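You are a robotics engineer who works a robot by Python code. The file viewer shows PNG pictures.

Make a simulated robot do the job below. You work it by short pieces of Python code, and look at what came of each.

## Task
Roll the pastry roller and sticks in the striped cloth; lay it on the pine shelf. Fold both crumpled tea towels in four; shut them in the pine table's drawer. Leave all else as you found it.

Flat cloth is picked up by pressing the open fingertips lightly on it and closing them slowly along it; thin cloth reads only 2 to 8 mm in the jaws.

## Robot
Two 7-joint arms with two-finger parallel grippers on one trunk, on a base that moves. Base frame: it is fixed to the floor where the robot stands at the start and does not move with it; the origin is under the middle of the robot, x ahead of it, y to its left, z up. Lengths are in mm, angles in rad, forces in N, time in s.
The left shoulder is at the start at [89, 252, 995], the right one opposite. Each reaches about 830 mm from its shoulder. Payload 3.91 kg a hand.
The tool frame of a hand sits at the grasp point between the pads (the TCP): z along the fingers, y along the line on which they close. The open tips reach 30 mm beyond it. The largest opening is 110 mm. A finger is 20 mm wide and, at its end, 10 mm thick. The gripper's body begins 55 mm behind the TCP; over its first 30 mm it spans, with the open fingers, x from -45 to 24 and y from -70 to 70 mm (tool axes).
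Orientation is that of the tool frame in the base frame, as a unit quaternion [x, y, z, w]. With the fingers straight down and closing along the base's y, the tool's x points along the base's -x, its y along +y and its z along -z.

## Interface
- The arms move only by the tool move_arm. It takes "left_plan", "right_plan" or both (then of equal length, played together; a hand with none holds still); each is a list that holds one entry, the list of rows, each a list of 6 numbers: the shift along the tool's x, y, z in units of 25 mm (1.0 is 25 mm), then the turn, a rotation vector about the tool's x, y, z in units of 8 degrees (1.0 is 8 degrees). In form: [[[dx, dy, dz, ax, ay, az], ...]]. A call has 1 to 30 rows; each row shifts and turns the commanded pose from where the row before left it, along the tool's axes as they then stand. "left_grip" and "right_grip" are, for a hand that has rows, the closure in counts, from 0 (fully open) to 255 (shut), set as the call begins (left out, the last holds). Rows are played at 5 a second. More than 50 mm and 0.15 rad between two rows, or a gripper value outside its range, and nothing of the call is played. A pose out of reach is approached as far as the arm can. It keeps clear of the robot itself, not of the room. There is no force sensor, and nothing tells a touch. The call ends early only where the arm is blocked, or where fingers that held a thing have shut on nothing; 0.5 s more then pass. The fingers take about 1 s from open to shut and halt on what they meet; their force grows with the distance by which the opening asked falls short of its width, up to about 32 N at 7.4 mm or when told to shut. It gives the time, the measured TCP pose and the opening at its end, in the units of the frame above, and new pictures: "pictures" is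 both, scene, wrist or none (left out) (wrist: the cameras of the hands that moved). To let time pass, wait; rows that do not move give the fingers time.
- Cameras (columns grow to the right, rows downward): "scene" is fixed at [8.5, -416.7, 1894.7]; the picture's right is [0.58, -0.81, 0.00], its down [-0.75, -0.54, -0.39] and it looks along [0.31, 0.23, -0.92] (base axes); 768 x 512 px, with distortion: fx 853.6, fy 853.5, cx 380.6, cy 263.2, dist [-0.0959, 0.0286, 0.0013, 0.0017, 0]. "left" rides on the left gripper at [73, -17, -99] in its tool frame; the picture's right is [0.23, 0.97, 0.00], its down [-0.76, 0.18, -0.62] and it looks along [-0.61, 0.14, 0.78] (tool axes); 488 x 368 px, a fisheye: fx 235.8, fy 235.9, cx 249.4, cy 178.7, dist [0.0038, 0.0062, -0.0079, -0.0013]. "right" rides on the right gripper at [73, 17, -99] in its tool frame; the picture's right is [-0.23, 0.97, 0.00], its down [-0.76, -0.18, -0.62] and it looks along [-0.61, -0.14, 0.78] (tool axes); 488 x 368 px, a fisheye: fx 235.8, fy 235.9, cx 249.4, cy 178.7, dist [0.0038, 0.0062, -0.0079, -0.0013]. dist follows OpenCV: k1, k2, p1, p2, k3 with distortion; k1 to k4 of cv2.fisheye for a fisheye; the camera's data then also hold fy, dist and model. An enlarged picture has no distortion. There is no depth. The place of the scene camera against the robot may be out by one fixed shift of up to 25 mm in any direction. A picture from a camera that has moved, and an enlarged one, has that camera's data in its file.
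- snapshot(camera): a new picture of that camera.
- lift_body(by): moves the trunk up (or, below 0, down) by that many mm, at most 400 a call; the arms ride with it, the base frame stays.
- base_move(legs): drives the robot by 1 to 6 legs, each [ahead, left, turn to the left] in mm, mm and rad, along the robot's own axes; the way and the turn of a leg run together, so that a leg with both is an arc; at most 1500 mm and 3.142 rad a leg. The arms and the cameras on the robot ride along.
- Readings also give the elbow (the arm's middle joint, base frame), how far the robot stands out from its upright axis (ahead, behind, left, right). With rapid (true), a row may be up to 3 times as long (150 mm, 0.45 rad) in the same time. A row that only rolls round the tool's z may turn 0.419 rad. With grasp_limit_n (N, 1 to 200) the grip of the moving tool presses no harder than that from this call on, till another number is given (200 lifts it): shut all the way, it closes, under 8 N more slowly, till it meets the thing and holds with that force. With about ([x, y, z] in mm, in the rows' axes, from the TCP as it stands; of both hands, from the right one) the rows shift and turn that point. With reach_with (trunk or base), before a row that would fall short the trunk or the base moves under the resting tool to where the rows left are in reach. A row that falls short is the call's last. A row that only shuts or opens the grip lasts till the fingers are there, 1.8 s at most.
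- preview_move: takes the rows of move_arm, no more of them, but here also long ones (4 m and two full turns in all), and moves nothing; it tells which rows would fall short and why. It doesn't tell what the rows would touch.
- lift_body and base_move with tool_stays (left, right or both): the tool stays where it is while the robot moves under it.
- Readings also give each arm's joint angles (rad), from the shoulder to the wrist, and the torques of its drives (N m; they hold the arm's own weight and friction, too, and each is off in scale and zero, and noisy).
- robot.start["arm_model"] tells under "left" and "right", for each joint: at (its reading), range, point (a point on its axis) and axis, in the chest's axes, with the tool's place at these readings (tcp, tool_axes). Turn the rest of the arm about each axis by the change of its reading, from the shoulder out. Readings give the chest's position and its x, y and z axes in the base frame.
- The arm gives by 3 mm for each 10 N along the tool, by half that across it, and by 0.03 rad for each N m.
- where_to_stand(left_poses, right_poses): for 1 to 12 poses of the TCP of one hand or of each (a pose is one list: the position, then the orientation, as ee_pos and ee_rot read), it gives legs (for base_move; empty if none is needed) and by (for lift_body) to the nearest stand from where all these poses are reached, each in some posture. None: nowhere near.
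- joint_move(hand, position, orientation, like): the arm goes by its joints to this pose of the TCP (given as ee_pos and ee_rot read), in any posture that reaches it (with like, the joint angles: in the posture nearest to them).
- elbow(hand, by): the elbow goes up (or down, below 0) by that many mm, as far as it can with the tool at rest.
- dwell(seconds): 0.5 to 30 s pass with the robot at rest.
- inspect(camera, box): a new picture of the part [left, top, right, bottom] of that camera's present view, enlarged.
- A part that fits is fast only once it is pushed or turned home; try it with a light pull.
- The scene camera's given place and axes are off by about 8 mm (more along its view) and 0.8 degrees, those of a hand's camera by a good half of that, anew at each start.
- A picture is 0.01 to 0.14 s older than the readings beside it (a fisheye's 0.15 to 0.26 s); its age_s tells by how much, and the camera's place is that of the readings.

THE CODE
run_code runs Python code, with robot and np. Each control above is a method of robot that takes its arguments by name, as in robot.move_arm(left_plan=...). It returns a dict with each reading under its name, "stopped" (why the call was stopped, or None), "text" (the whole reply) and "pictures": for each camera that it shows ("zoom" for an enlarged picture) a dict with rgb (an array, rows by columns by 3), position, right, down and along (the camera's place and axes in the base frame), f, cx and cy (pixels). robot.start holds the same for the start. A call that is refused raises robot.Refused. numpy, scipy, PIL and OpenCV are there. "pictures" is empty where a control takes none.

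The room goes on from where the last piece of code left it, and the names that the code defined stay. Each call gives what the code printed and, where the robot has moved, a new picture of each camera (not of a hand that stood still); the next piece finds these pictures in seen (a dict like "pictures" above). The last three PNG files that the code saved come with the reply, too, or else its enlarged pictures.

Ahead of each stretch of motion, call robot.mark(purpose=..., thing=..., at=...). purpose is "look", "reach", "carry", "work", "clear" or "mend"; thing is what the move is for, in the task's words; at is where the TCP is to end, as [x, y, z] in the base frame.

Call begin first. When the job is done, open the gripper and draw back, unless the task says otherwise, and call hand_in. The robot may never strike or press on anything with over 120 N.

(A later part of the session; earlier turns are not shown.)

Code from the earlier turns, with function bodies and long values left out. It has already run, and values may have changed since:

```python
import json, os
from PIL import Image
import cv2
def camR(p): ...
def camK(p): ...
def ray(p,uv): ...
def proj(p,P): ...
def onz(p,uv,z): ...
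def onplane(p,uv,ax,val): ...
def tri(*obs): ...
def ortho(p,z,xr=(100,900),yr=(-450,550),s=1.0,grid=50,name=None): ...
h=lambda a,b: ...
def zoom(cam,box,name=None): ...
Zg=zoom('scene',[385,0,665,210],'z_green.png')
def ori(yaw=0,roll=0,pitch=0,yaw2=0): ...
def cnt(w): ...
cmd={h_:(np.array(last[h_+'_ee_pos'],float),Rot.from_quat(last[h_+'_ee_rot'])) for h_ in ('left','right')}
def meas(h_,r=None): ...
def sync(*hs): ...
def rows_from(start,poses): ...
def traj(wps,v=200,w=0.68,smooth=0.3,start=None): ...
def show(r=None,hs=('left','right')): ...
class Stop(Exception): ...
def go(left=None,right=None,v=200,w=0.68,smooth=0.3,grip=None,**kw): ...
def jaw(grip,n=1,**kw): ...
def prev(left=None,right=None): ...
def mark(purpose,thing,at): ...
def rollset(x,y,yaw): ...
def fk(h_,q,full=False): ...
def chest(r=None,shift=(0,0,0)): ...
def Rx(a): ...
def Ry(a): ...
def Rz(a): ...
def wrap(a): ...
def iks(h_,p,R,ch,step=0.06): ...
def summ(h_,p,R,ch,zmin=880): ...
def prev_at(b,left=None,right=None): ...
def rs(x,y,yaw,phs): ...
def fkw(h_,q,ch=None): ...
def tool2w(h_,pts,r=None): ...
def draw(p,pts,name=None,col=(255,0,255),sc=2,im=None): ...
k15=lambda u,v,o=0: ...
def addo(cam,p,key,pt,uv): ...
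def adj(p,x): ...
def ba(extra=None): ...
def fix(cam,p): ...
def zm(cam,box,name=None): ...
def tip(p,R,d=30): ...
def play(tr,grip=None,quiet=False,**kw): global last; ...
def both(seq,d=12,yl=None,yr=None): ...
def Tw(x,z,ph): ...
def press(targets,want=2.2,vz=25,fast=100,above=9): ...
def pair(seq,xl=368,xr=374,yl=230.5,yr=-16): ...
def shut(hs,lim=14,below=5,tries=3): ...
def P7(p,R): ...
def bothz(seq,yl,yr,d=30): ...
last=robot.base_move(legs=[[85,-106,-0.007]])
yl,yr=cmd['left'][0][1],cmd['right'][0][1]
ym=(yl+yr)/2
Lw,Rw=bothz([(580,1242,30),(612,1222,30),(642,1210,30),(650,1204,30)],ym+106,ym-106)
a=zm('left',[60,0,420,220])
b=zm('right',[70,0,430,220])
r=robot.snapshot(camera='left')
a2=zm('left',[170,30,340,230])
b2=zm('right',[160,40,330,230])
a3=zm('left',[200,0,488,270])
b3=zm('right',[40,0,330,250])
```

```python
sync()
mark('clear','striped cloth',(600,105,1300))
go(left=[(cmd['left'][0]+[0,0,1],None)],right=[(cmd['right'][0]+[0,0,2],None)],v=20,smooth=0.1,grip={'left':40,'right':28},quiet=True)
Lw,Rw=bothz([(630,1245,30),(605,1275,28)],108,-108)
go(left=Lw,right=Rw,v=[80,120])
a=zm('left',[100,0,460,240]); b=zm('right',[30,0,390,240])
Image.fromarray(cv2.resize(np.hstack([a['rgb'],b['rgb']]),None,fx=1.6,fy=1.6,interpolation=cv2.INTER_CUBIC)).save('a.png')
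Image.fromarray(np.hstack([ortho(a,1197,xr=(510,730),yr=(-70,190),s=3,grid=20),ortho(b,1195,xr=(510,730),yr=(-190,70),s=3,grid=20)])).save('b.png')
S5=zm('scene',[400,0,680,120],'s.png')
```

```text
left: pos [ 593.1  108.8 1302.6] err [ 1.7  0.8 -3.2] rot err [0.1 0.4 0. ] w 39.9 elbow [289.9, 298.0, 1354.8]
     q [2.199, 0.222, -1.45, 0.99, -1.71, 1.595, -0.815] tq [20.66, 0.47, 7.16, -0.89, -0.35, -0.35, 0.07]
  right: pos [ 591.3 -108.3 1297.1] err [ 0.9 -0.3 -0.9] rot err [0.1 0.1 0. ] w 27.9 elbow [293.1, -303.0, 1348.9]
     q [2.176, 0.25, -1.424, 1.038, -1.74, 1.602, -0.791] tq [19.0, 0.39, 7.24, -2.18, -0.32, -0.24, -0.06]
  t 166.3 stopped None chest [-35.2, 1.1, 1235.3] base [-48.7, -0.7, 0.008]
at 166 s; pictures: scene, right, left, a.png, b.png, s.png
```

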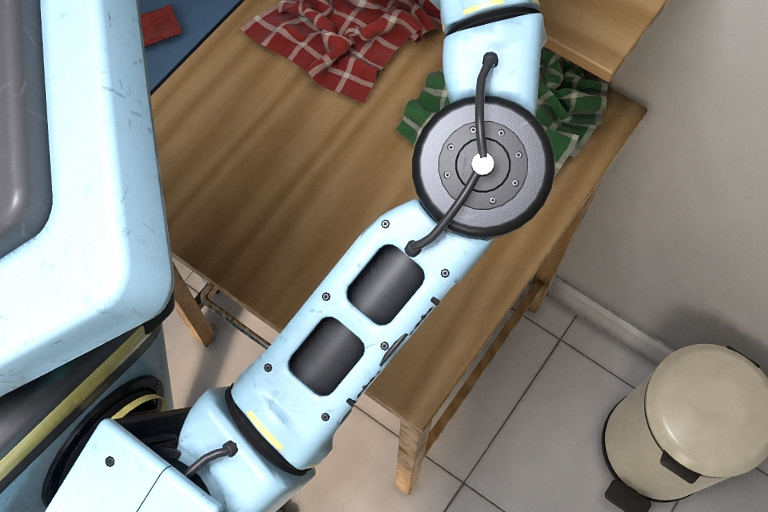

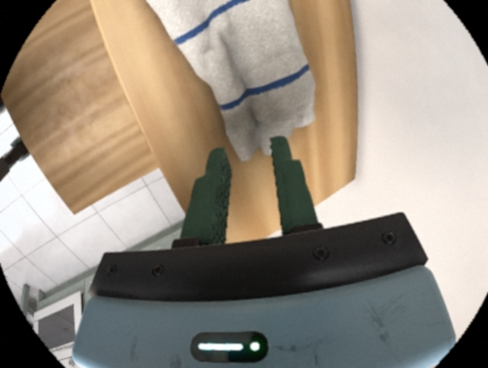

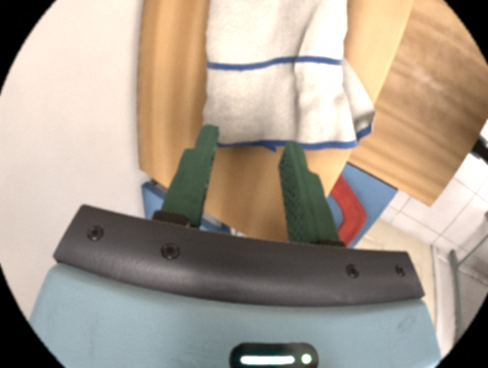

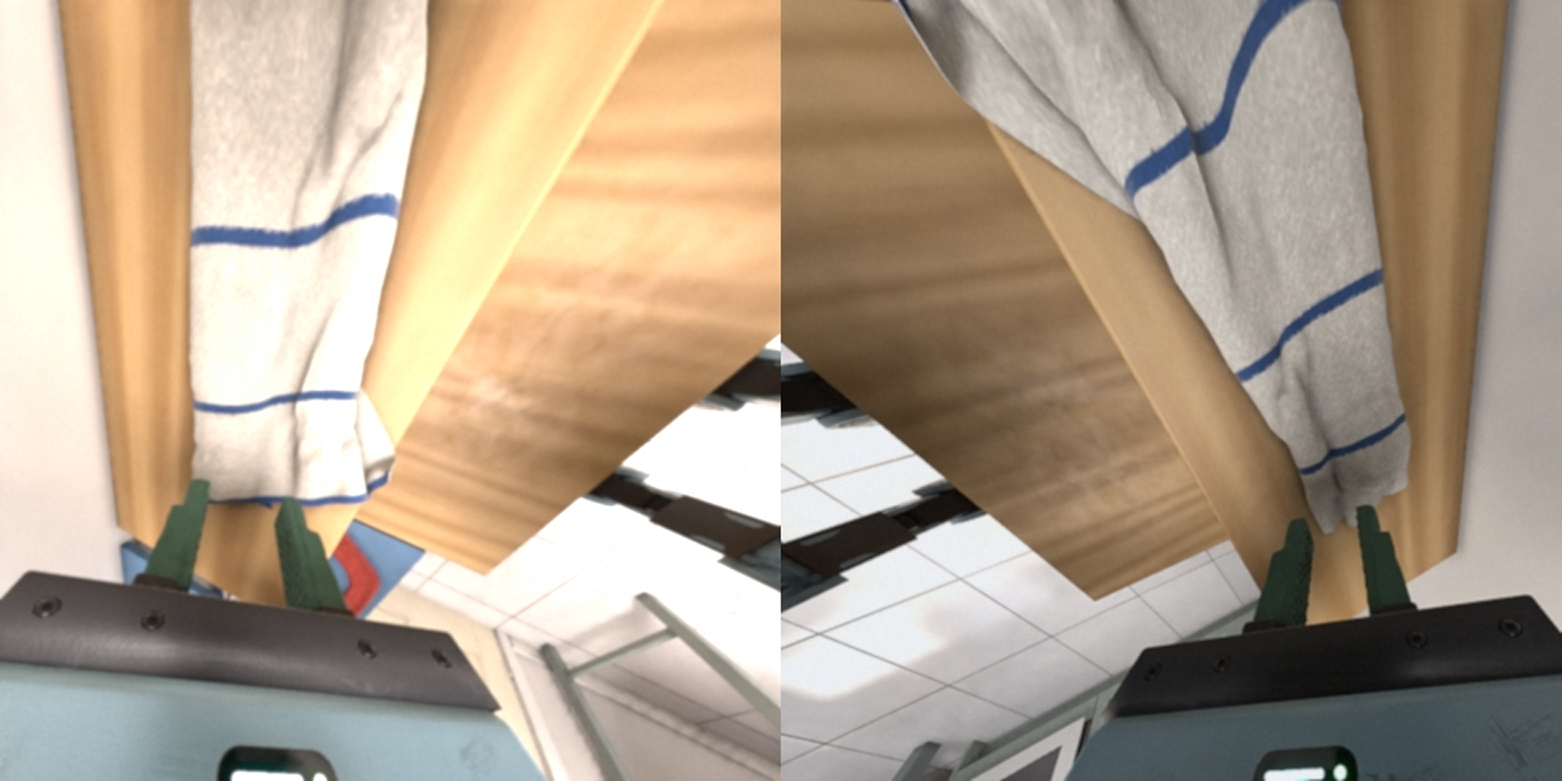

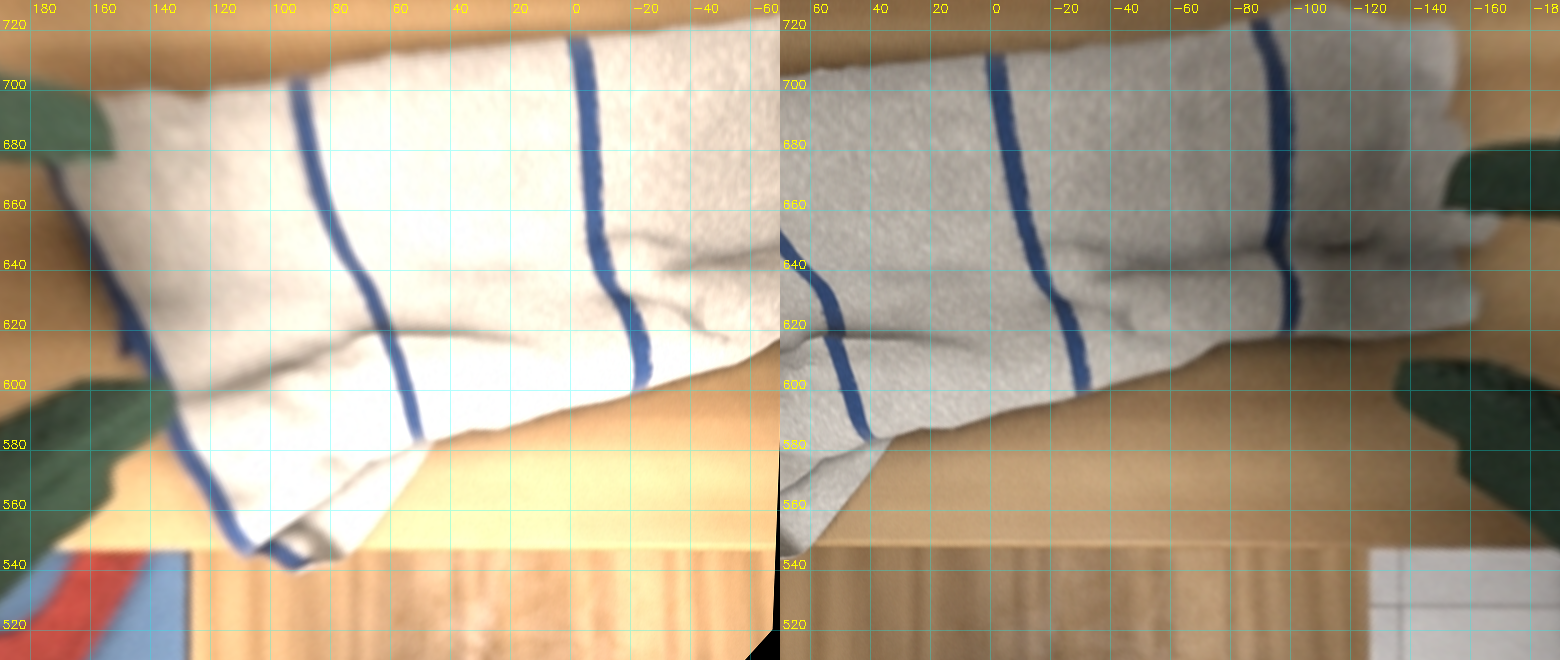

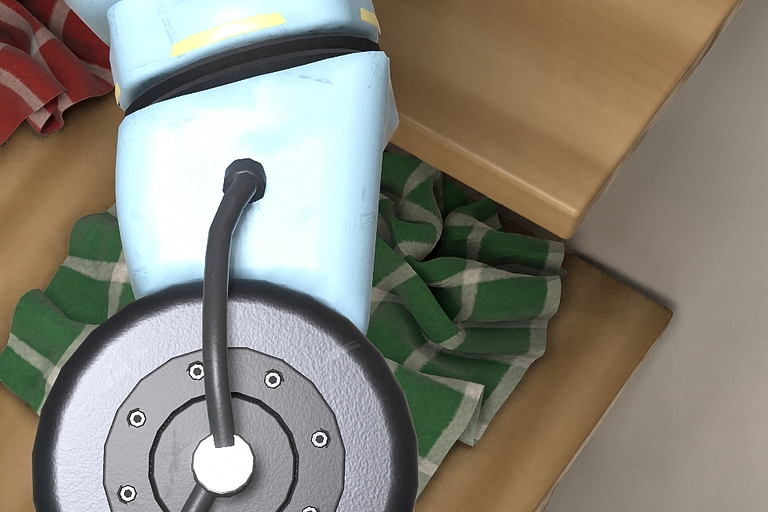

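```python
import time
import glob; fs=sorted(glob.glob('pics/*'),key=os.path.getmtime); print(len(fs),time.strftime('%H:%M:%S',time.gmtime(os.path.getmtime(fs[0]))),fs[:4])
for sh in [(0,0,0),(80,0,0),(80,0,30)]:
    ch=chest(last,sh); print('shift',sh)
    for x,z,pt in [(570,1182,0),(620,1182,0),(680,1182,0),(680,1182,20),(760,1182,30),(800,1182,40),(640,1290,15),(700,1280,25),(520,1200,0)]:
        print('  ',x,z,pt,summ('left',*tip((x,130,z),ori(pitch=pt)),ch))
```

```text
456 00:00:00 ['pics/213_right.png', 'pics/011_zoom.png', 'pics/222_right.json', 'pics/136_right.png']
shift (0, 0, 0)
   570 1182 0 mg 0.36 q [ 2.3  0.1 -2.1  0.7 -0.9  1.6 -2.6] E [ 291.  255. 1361.] Ez 1286..1386
   620 1182 0 NONE
   680 1182 0 NONE
   680 1182 20 NONE
   760 1182 30 NONE
   800 1182 40 NONE
   640 1290 15 NONE
   700 1280 25 NONE
   520 1200 0 mg 0.43 q [ 2.4  0.2 -2.1  1.1 -0.9  1.6 -2.5] E [ 266.  305. 1401.] Ez 1298..1444
shift (80, 0, 0)
   570 1182 0 mg 0.49 q [ 2.4  0.3 -2.1  1.3 -0.9  1.5 -2.4] E [ 336.  331. 1407.] Ez 1274..1462
   620 1182 0 mg 0.43 q [ 2.3  0.2 -2.1  1.  -0.9  1.6 -2.5] E [ 358.  292. 1383.] Ez 1283..1423
   680 1182 0 NONE
   680 1182 20 mg 0.63 q [ 2.3  0.3 -1.9  1.1 -1.3  1.4 -2.4] E [ 362.  319. 1365.] Ez 1202..1434
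   760 1182 30 mg 0.49 q [ 2.1  0.2 -1.7  0.8 -1.6  1.3 -2.5] E [ 384.  278. 1322.] Ez 1223..1383
   800 1182 40 mg 0.52 q [ 2.1  0.1 -1.9  0.7 -1.6  1.  -2.5] E [ 384.  268. 1324.] Ez 1220..1366
   640 1290 15 mg 0.46 q [ 2.5  0.2 -2.   0.9 -1.   1.5 -2.5] E [ 331.  291. 1428.] Ez 1326..1466
   700 1280 25 mg 0.49 q [ 2.3  0.2 -1.7  0.8 -1.4  1.5 -2.5] E [ 359.  286. 1383.] Ez 1275..1443
   520 1200 0 mg 0.47 q [ 2.5  0.4 -2.   1.5 -1.   1.5 -2.2] E [ 320.  365. 1413.] Ez 1294..1495
shift (80, 0, 30)
   570 1182 0 mg 0.53 q [ 2.4  0.3 -2.   1.3 -1.   1.5 -2.3] E [ 346.  342. 1415.] Ez 1284..1484
   620 1182 0 mg 0.49 q [ 2.3  0.2 -2.1  1.  -1.   1.5 -2.5] E [ 362.  300. 1402.] Ez 1286..1446
   680 1182 0 NONE
   680 1182 20 mg 0.67 q [ 2.2  0.3 -1.9  1.1 -1.4  1.3 -2.3] E [ 367.  326. 1381.] Ez 1203..1455
   760 1182 30 mg 0.53 q [ 2.1  0.2 -1.8  0.8 -1.6  1.2 -2.5] E [ 385.  286. 1344.] Ez 1229..1406
   800 1182 40 mg 0.56 q [ 2.   0.2 -1.7  0.8 -1.8  1.1 -2.4] E [ 390.  280. 1324.] Ez 1226..1388
   640 1290 15 mg 0.50 q [ 2.4  0.2 -2.   1.  -1.1  1.5 -2.4] E [ 338.  308. 1443.] Ez 1333..1495
   700 1280 25 mg 0.55 q [ 2.3  0.2 -1.8  0.9 -1.4  1.4 -2.5] E [ 360.  300. 1406.] Ez 1274..1472
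   520 1200 0 mg 0.52 q [ 2.4  0.4 -2.   1.6 -1.   1.5 -2.2] E [ 327.  371. 1429.] Ez 1293..1517
at 166 s; pictures: none, as the robot has not moved
```

```python
Lw=[tip((640,200,1280),ori(45,pitch=38)),tip((700,262,1222),ori(0,pitch=50))]
Rw=[tip((640,-200,1275),ori(-45,pitch=38)),tip((715,-272,1216),ori(0,pitch=50))]
prev(Lw,Rw)
mark('look','striped cloth',Lw[-1][0])
go(left=Lw,right=Rw,v=160,grip={'left':34,'right':34})
a=zm('left',[0,30,200,200]); b=zm('right',[290,30,488,200])
Image.fromarray(cv2.resize(np.hstack([a['rgb'][::-1,::-1],b['rgb'][::-1,::-1]]),None,fx=1.6,fy=1.6,interpolation=cv2.INTER_CUBIC)).save('a.png')
```

```text
every row is in reach
  left: pos [ 678.6  263.4 1237.4] err [ 1.6  1.4 -3.9] rot err [ 0.2  0.6 -0.1] w 34.0 elbow [270.2, 410.0, 1302.0]
     q [2.068, 0.576, -1.597, 1.173, -1.943, 1.049, -2.442] tq [21.88, -1.81, 8.37, -0.39, -0.36, -0.43, 0.02]
  right: pos [ 692.5 -272.3 1234.2] err [ 0.5 -0.3 -1.1] rot err [-0.1 -0.1 -0.4] w 33.8 elbow [275.0, -403.9, 1294.8]
     q [2.044, 0.571, -1.574, 1.11, -1.953, 1.025, -2.485] tq [19.72, -1.5, 8.45, -1.85, -0.34, -0.55, -0.07]
  t 169.6 stopped None chest [-35.4, 1.4, 1235.3] base [-48.7, -0.7, 0.008]
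at 170 s; pictures: scene, right, left, a.png
```

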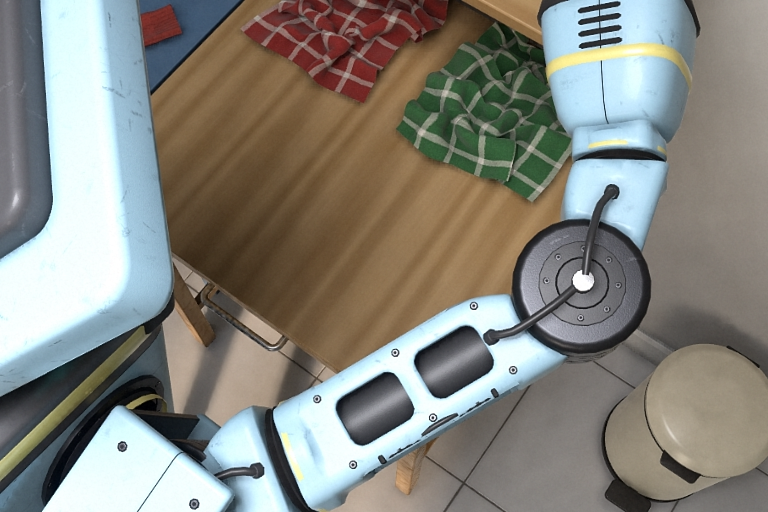

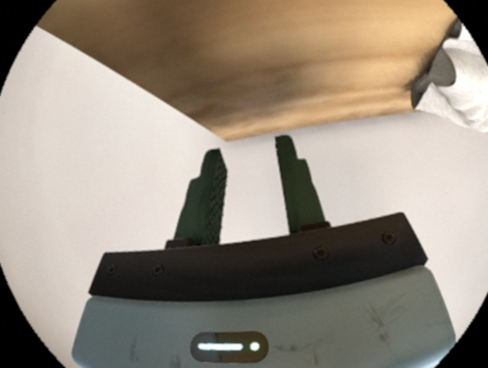

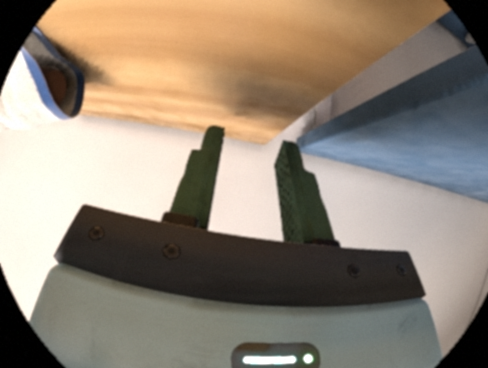

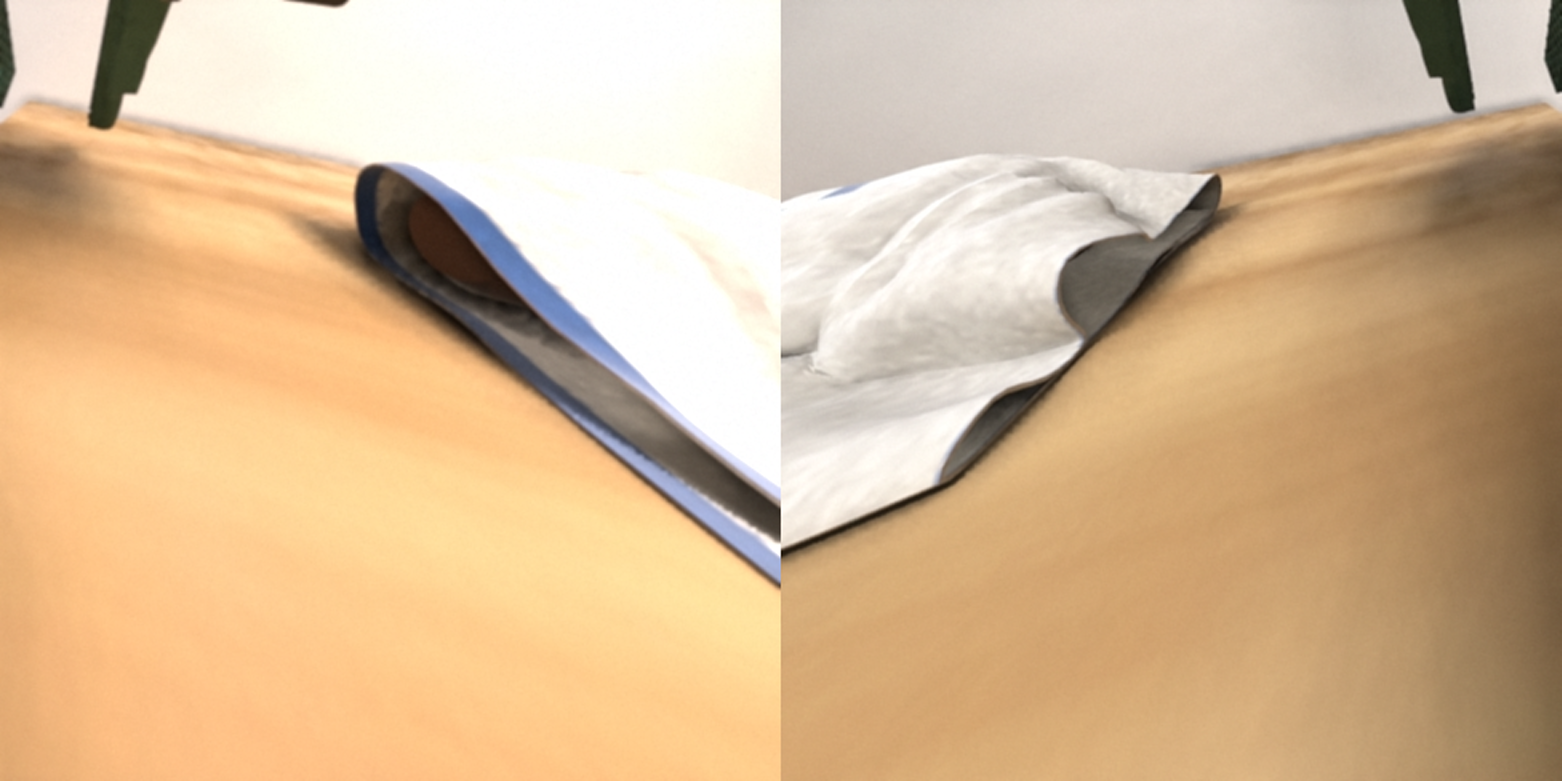

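```python
def up(p,name=None,sc=1.6):
    im=cv2.resize(p['rgb'],None,fx=sc,fy=sc,interpolation=cv2.INTER_CUBIC); return im
def virt(p,target,f=500,size=(700,500),upv=(0,0,1)):
    o=np.array(p['position'],float); z=np.array(target,float)-o; z/=np.linalg.norm(z); x=np.cross(z,upv); x/=np.linalg.norm(x); y=np.cross(z,x)
    q=dict(position=o,right=x,down=y,along=z,f=f,cx=size[0]/2,cy=size[1]/2)
    U,V=np.meshgrid(np.arange(size[0]),np.arange(size[1])); d=ray(q,np.c_[U.ravel(),V.ravel()])
    uv=proj(p,o+100*d).reshape(size[1],size[0],2).astype(np.float32)
    q['rgb']=cv2.remap(p['rgb'],uv[...,0],uv[...,1],cv2.INTER_CUBIC); return q
a=zm('left',[0,0,110,140]); b=zm('right',[390,0,488,140])
va=virt(a,(610,140,1190),f=600); vb=virt(b,(650,-140,1190),f=700)
Image.fromarray(np.hstack([va['rgb'],vb['rgb']])).save('a.png')
a1=zm('left',[20,40,100,130]); va1=virt(a1,(660,150,1195),f=1600)
Image.fromarray(np.hstack([np.clip(va1['rgb'].astype(float)**0.7*5.5,0,255).astype(np.uint8),up(a)[::-1,::-1][:500]])).save('b.png')
```

```text
at 170 s; pictures: a.png, b.png
```

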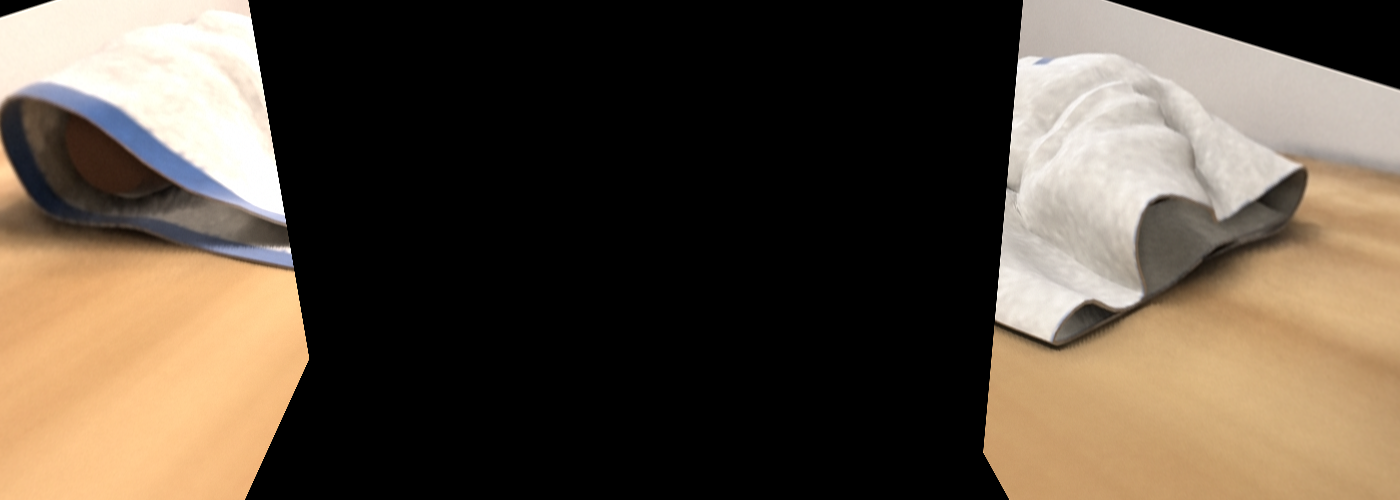

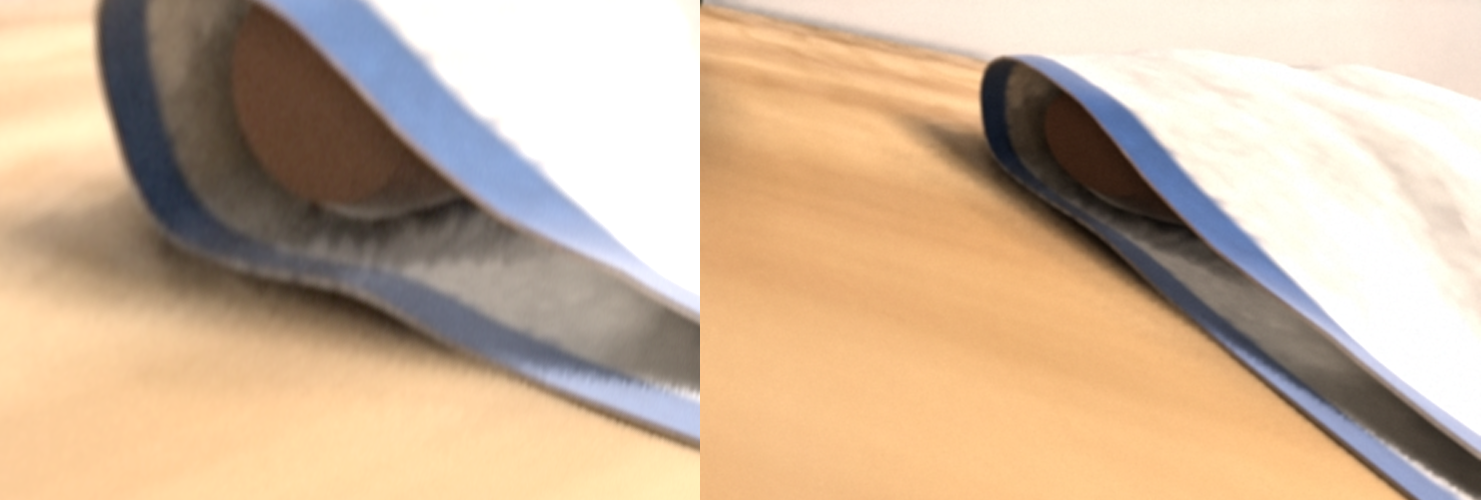

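```python
Lw=[tip((620,190,1240),ori(pitch=36)),tip((570,100,1228),ori(pitch=25))]
Rw=[tip((670,-200,1235),ori(pitch=36)),tip((629,-143,1224),ori(pitch=25))]
prev(Lw,Rw)
mark('mend','striped cloth',Lw[-1][0])
go(left=Lw,right=Rw,v=160,grip={'left':34,'right':26})
a=zm('left',[60,0,420,220]); b=zm('right',[70,0,430,220])
Image.fromarray(np.hstack([ortho(a,1190,xr=(510,730),yr=(-50,190),s=3,grid=20),ortho(b,1186,xr=(510,730),yr=(-200,40),s=3,grid=20)])).save('b.png')
Image.fromarray(np.hstack([up(a)[::-1,::-1],up(b)[::-1,::-1]])).save('a.png')
```

```text
every row is in reach
  left: pos [ 558.3  101.1 1252.2] err [ 1.   1.1 -3. ] rot err [ 0.1  0.5 -0.1] w 34.0 elbow [287.8, 328.9, 1345.0]
     q [2.18, 0.318, -1.541, 1.251, -1.637, 1.557, -2.215] tq [19.94, 1.18, 8.18, -0.91, -0.34, -0.35, 0.0]
  right: pos [ 617.3 -142.8 1250. ] err [ 1.   0.2 -1.2] rot err [-0.3  0.   0.2] w 26.0 elbow [296.0, -313.9, 1334.2]
     q [2.14, 0.284, -1.534, 0.97, -1.67, 1.513, -2.456] tq [20.55, 0.59, 7.39, -1.71, -0.3, -0.28, 0.01]
  t 171.7 stopped None chest [-35.2, 1.3, 1235.3] base [-48.7, -0.7, 0.008]
at 172 s; pictures: scene, right, left, b.png, a.png
```

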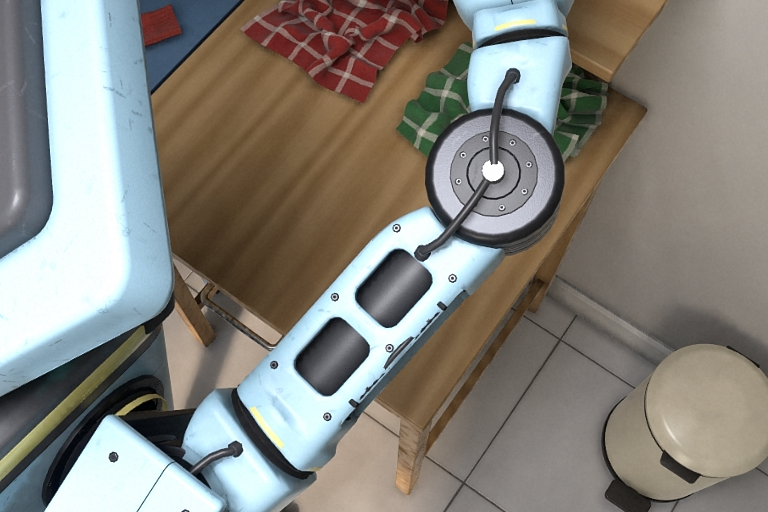

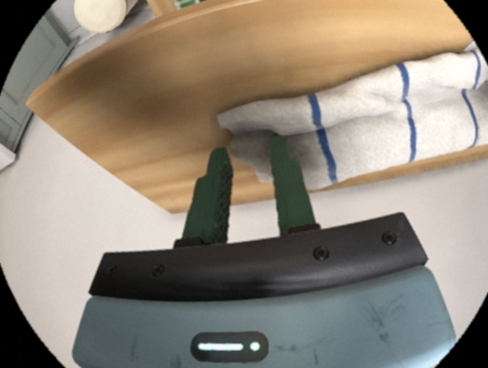

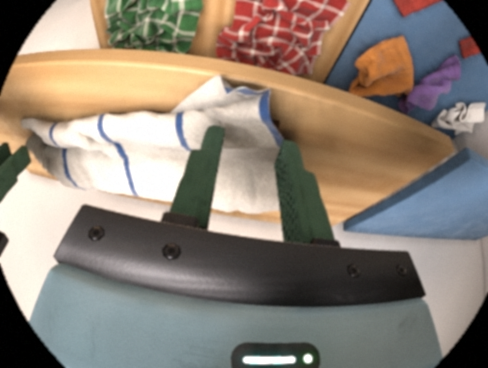

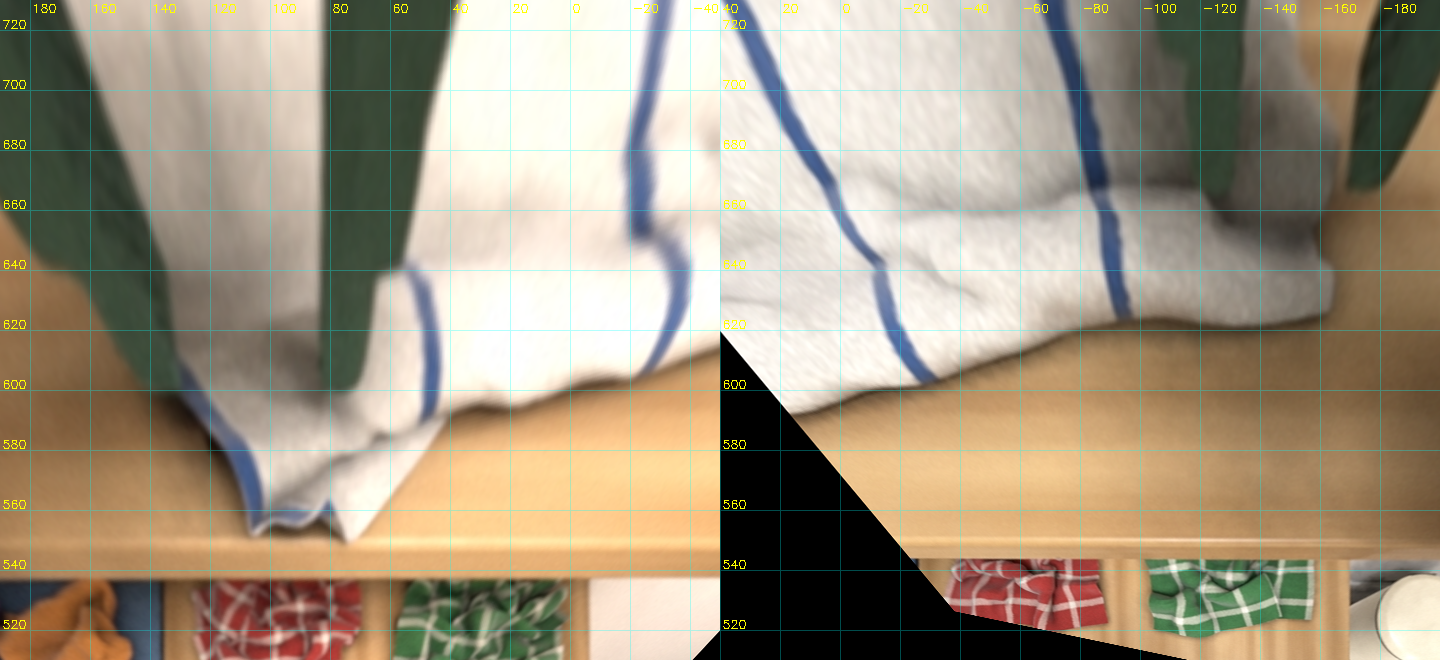

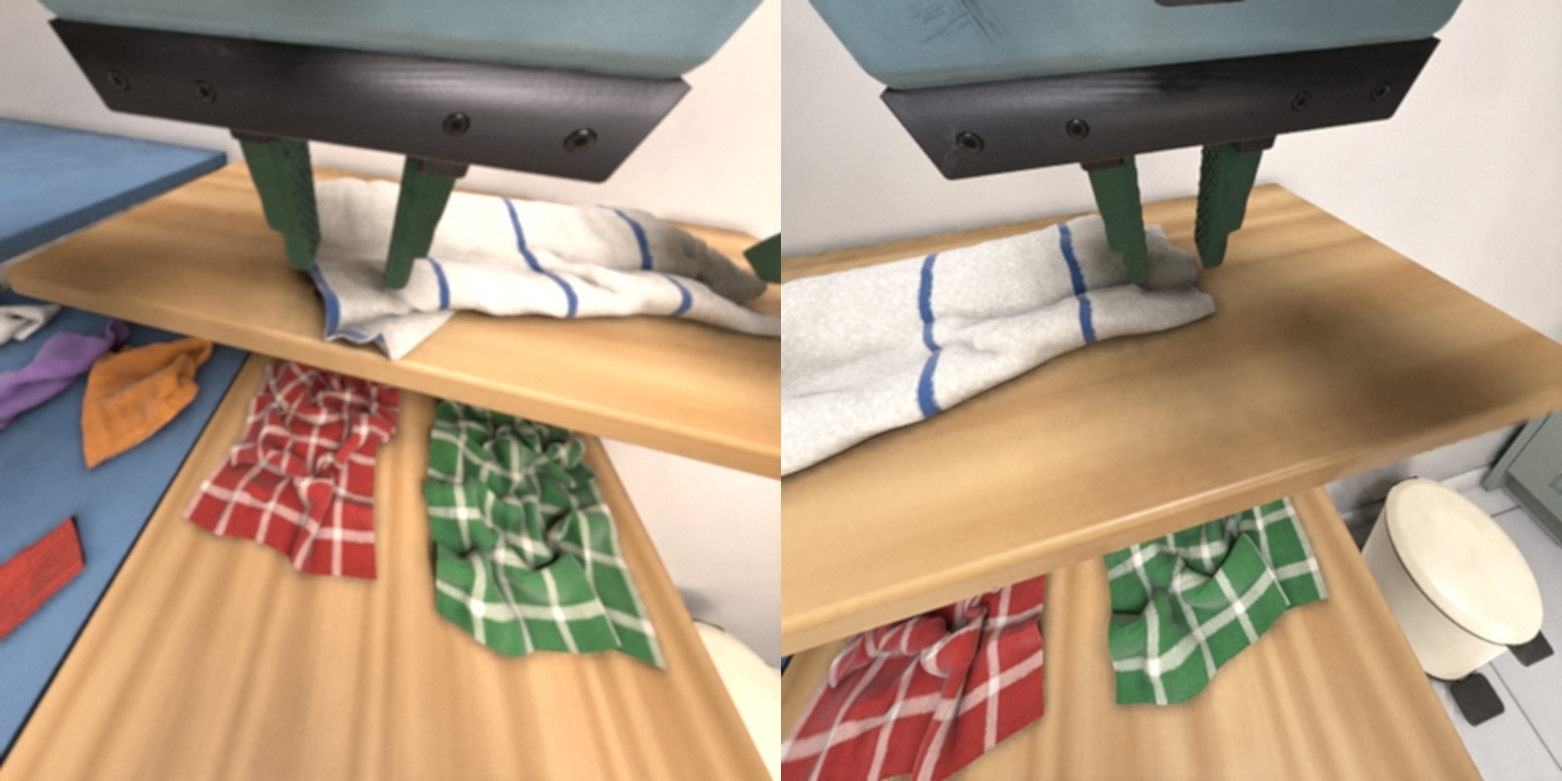

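```python
def press2(targets,want=2.2,vz=25,fast=100,above=9,maxit=4):
    """targets {hand:(tip xyz at guessed contact,R)}; allows for the free-air sag"""
    base={h_:min(0.,meas(h_)[0][2]-cmd[h_][0][2]) for h_ in targets}
    T={h_:tip(p,R) for h_,(p,R) in targets.items()}
    go(**{h_:[(p+[0,0,above-base[h_]],R),(p+[0,0,-want-base[h_]],R)] for h_,(p,R) in T.items()},v=[fast,vz],quiet=True)
    for it in range(maxit):
        e={h_:meas(h_)[0][2]-cmd[h_][0][2]-base[h_] for h_ in targets}
        print('  press',{k:(round(float(v),1),float(meas(k)[0][2]),last[k+'_joint torques'][0]) for k,v in e.items()})
        fixs={h_:[(cmd[h_][0]+[0,0,(e[h_]-want) if e[h_]>0.9 else -2.5],None)] for h_ in targets if e[h_]<1.1 or e[h_]>4.5}
        if not fixs or it==maxit-1: break
        go(**fixs,v=25,smooth=0.1,quiet=True)
press2({'left':((574,89,1196),ori(pitch=25)),'right':((636,-143,1191),ori(pitch=25))},want=2.5)
```

```text
press {'left': (8.4, 1229.1, 11.66), 'right': (2.5, 1218.2, 17.05)}
  press {'left': (3.3, 1229.9, 16.68), 'right': (1.4, 1217.1, 18.65)}
at 174 s; pictures: scene, right, left
```

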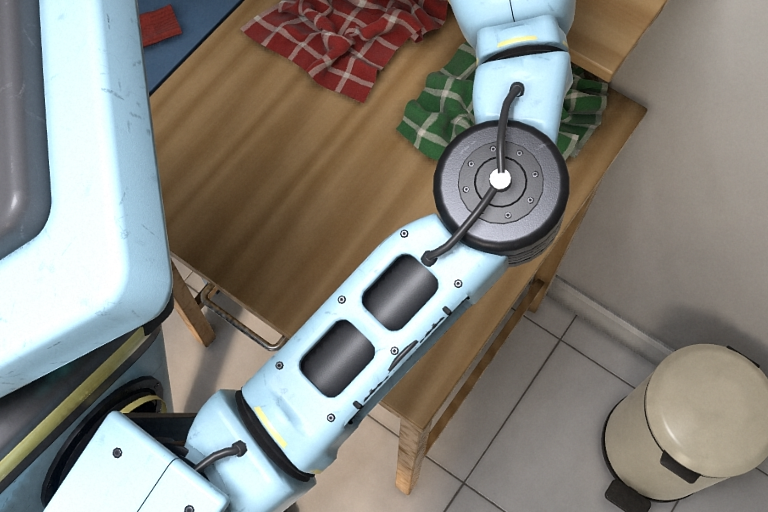

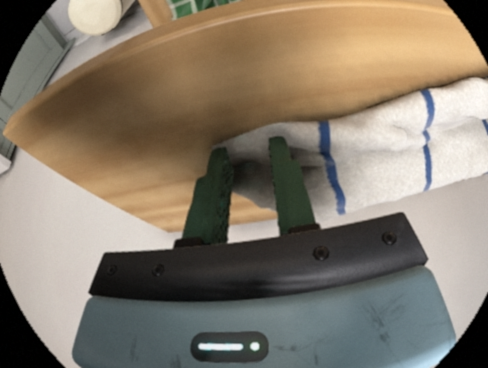

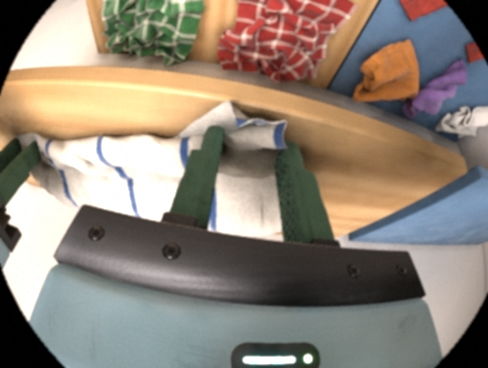

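```python
jaw({'left':0,'right':0},n=4,grasp_limit_n=10,quiet=True)
shut(('left','right'),lim=15)
show()
a=zm('left',[150,50,370,220]); b=zm('right',[130,50,350,220])
Image.fromarray(np.hstack([up(a)[::-1,::-1],up(b)[::-1,::-1]])).save('a.png')
```

```text
widths [1.9, 0.0]
  left: pos [ 561.6   90.1 1229. ] err [ 0.3  1.1 -0.6] rot err [0.1 0.2 0.2] w 1.9 elbow [293.0, 324.0, 1334.1]
     q [2.145, 0.3, -1.557, 1.262, -1.665, 1.522, -2.18] tq [17.39, 1.2, 6.65, -0.7, 0.07, 0.03, 0.04]
  right: pos [ 623.9 -143.4 1215.7] err [ 0.6 -0.4 -1.2] rot err [ 0.1 -0.1  0.2] w 0.0 elbow [300.9, -320.0, 1316.0]
     q [2.087, 0.302, -1.548, 1.004, -1.695, 1.457, -2.435] tq [20.49, 0.16, 7.66, -1.98, -0.31, -0.23, -0.02]
  t 177.5 stopped None chest [-35.7, 0.9, 1235.5] base [-48.7, -0.7, 0.008]
at 178 s; pictures: scene, right, left, a.png
```

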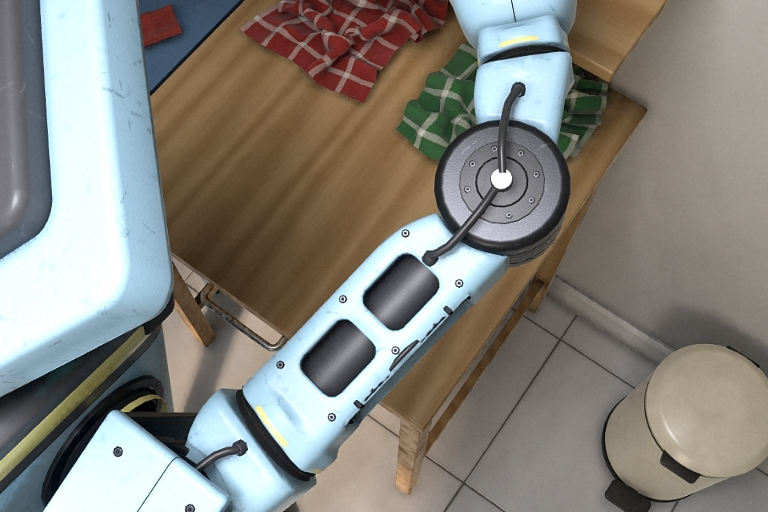

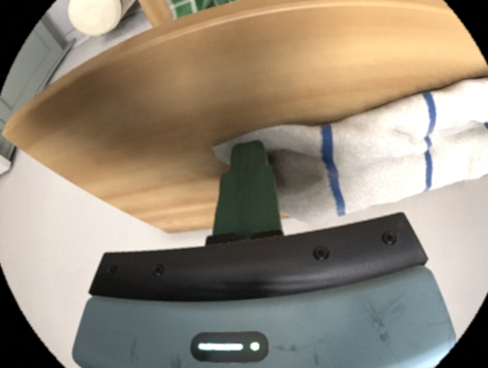

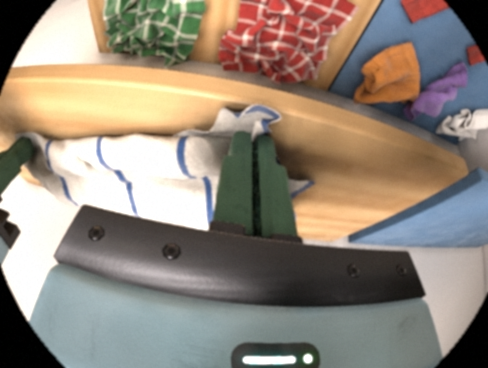

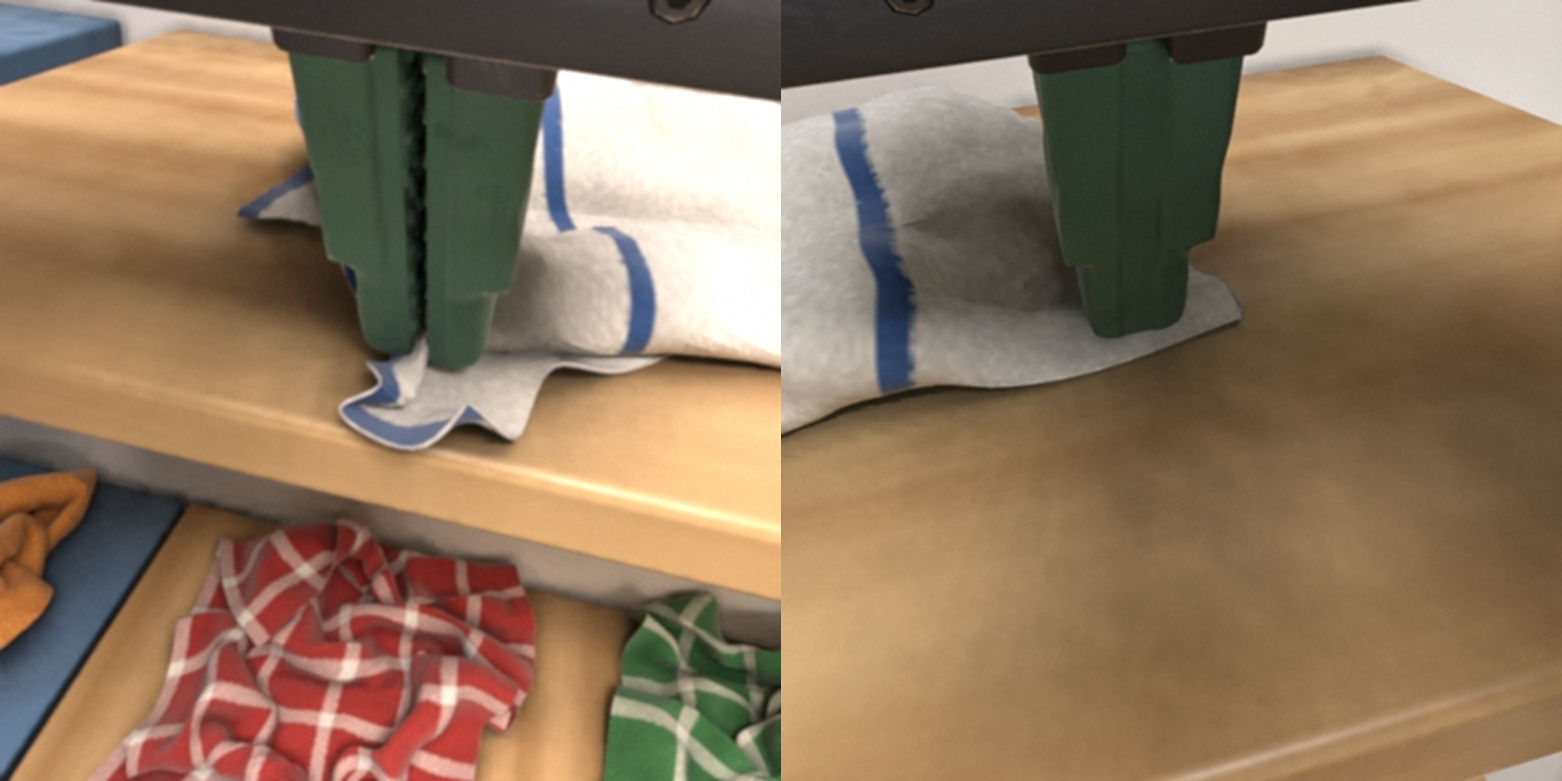

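```python
go(right=[(cmd['right'][0]+[0,-4,0],None)],v=20,smooth=0.1,grip={'right':23},quiet=True)
for i in range(4):
    go(right=[(cmd['right'][0]+[0,0,-3],None)],v=25,smooth=0.1,quiet=True)
    e=meas('right')[0][2]-cmd['right'][0][2]; print(meas('right')[0],e,last['right_joint torques'])
    if e>0.5: break
b=zm('right',[130,50,350,220]); Image.fromarray(up(b)[::-1,::-1]).save('a.png')
```

```text
[ 623.2 -146.6 1214.6] 0.7215327778008032 [17.85, 0.36, 6.69, -1.47, -0.07, 0.0, -0.01]
at 179 s; pictures: scene, right, a.png
```

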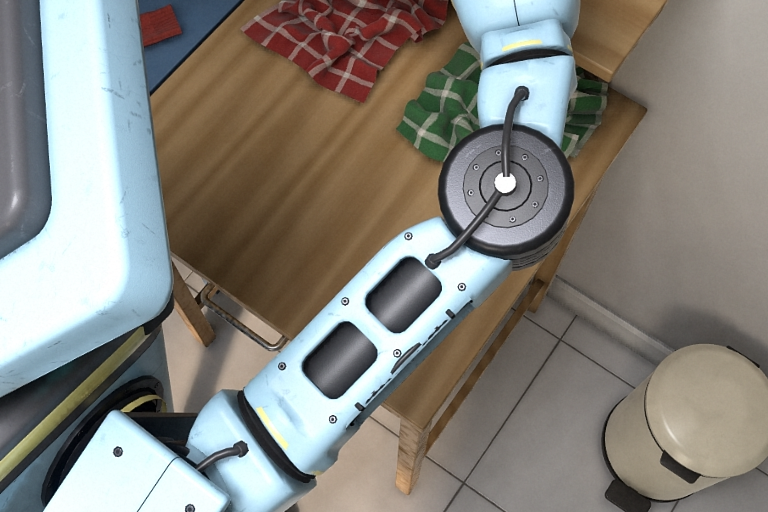

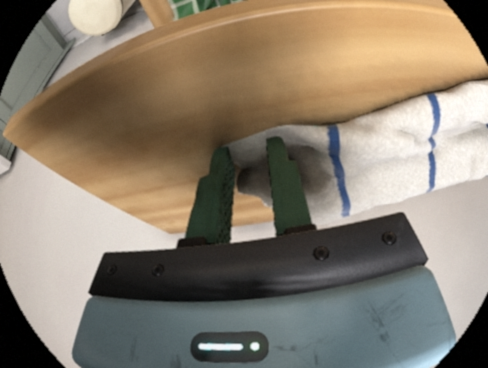

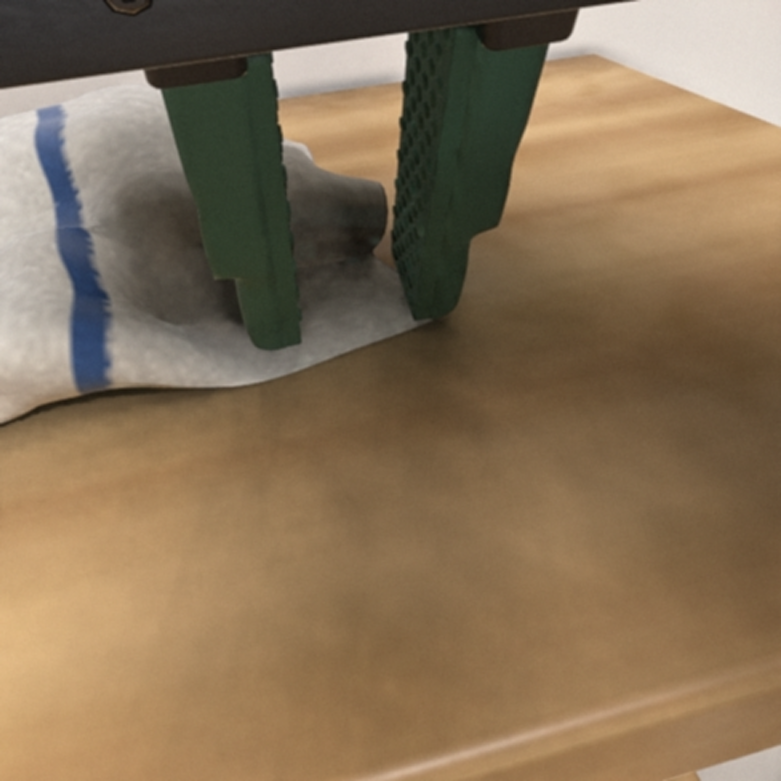

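```python
go(right=[(cmd['right'][0]+[1,1,-2],None)],v=25,smooth=0.1)
go(right=[(cmd['right'][0]+[0,4,0],None)],v=6,smooth=0.1,grip={'right':0},grasp_limit_n=10,quiet=True)
shut(('right',),lim=15); show(hs=('right',))
b=zm('right',[130,50,350,220]); Image.fromarray(up(b)[::-1,::-1]).save('a.png')
```

```text
right: pos [ 623.4 -146.3 1214.5] err [-0.9 -0.3  2.6] rot err [ 0.1 -0.4  0.1] w 22.9 elbow [300.3, -323.2, 1314.9]
     q [2.082, 0.311, -1.548, 1.012, -1.698, 1.45, -2.433] tq [15.87, -1.18, 5.75, -1.68, 0.18, -0.09, 0.0]
  t 179.4 stopped None chest [-36.4, 0.9, 1235.5] base [-48.7, -0.7, 0.008]
  widths [3.8]
  right: pos [ 623.9 -142.4 1214.6] err [-0.4 -0.4  2.7] rot err [ 0.1 -0.2 -0.1] w 3.8 elbow [301.1, -318.8, 1315.0]
     q [2.084, 0.298, -1.548, 1.002, -1.698, 1.454, -2.429] tq [16.34, -0.46, 5.6, -0.96, 0.23, -0.08, 0.02]
  t 181.8 stopped None chest [-36.1, 0.9, 1235.4] base [-48.7, -0.8, 0.008]
at 182 s; pictures: scene, right, a.png
```

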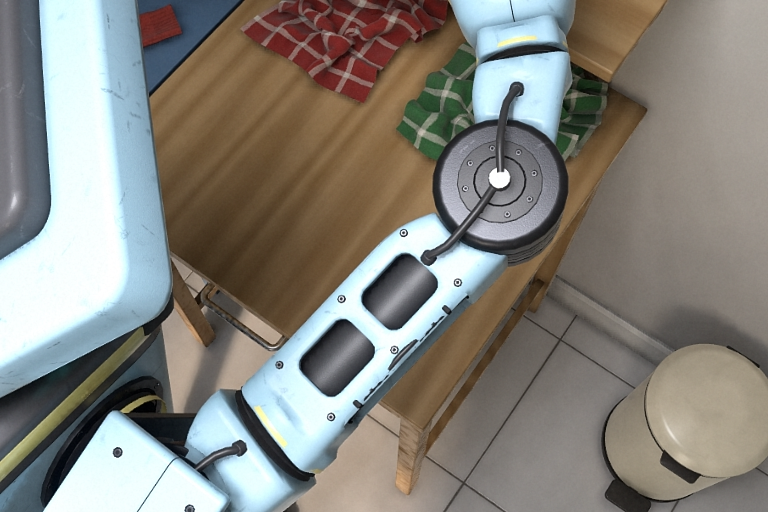

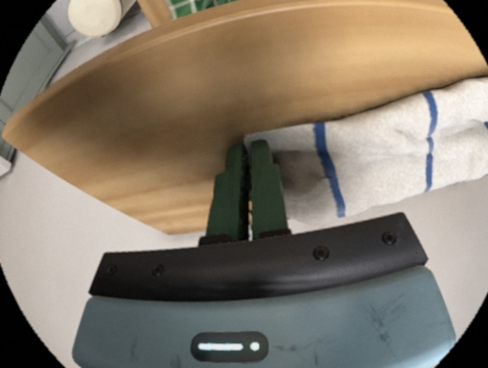

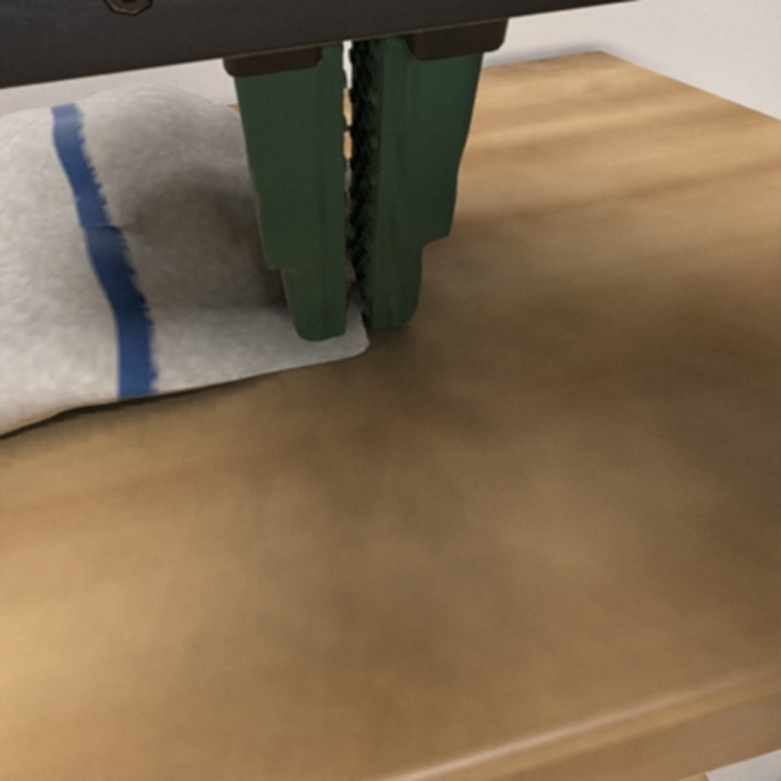

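```python
SL,SR=1194.,1182.
Lw=[tip((576,90,SL+18),ori(pitch=25)),tip((590,91,SL+50),ori(pitch=28)),tip((635,92,SL+100),ori(pitch=35))]
Rw=[tip((637,-142,SR+16),ori(pitch=25)),tip((645,-142,SR+45),ori(pitch=28)),tip((665,-142,SR+90),ori(pitch=35))]
prev(Lw,Rw)
mark('mend','striped cloth',Lw[-1][0])
go(left=Lw,right=Rw,v=[30,45,55])
a=zm('left',[0,0,400,220]); b=zm('right',[90,0,488,220])
Image.fromarray(np.hstack([up(a)[::-1,::-1],up(b)[::-1,::-1]])).save('a.png')
```

```text
every row is in reach
  left: pos [ 619.2   93.  1315.3] err [ 1.4  1.  -3.3] rot err [ 0.2  0.7 -0.2] w 1.9 elbow [288.0, 277.2, 1365.0]
     q [2.236, 0.157, -1.532, 0.895, -1.719, 1.463, -2.407] tq [21.46, 2.53, 6.5, -0.42, -0.39, -0.42, 0.13]
  right: pos [ 648.8 -142.2 1296.1] err [ 1.  -0.2 -0.5] rot err [-0.   0.1  0.1] w 1.7 elbow [293.9, -297.0, 1349.1]
     q [2.185, 0.232, -1.529, 0.855, -1.747, 1.405, -2.506] tq [20.16, 1.01, 6.64, -1.75, -0.41, -0.32, -0.01]
  t 185.0 stopped None chest [-35.1, 1.1, 1235.3] base [-48.7, -0.8, 0.008]
at 185 s; pictures: scene, right, left, a.png
```

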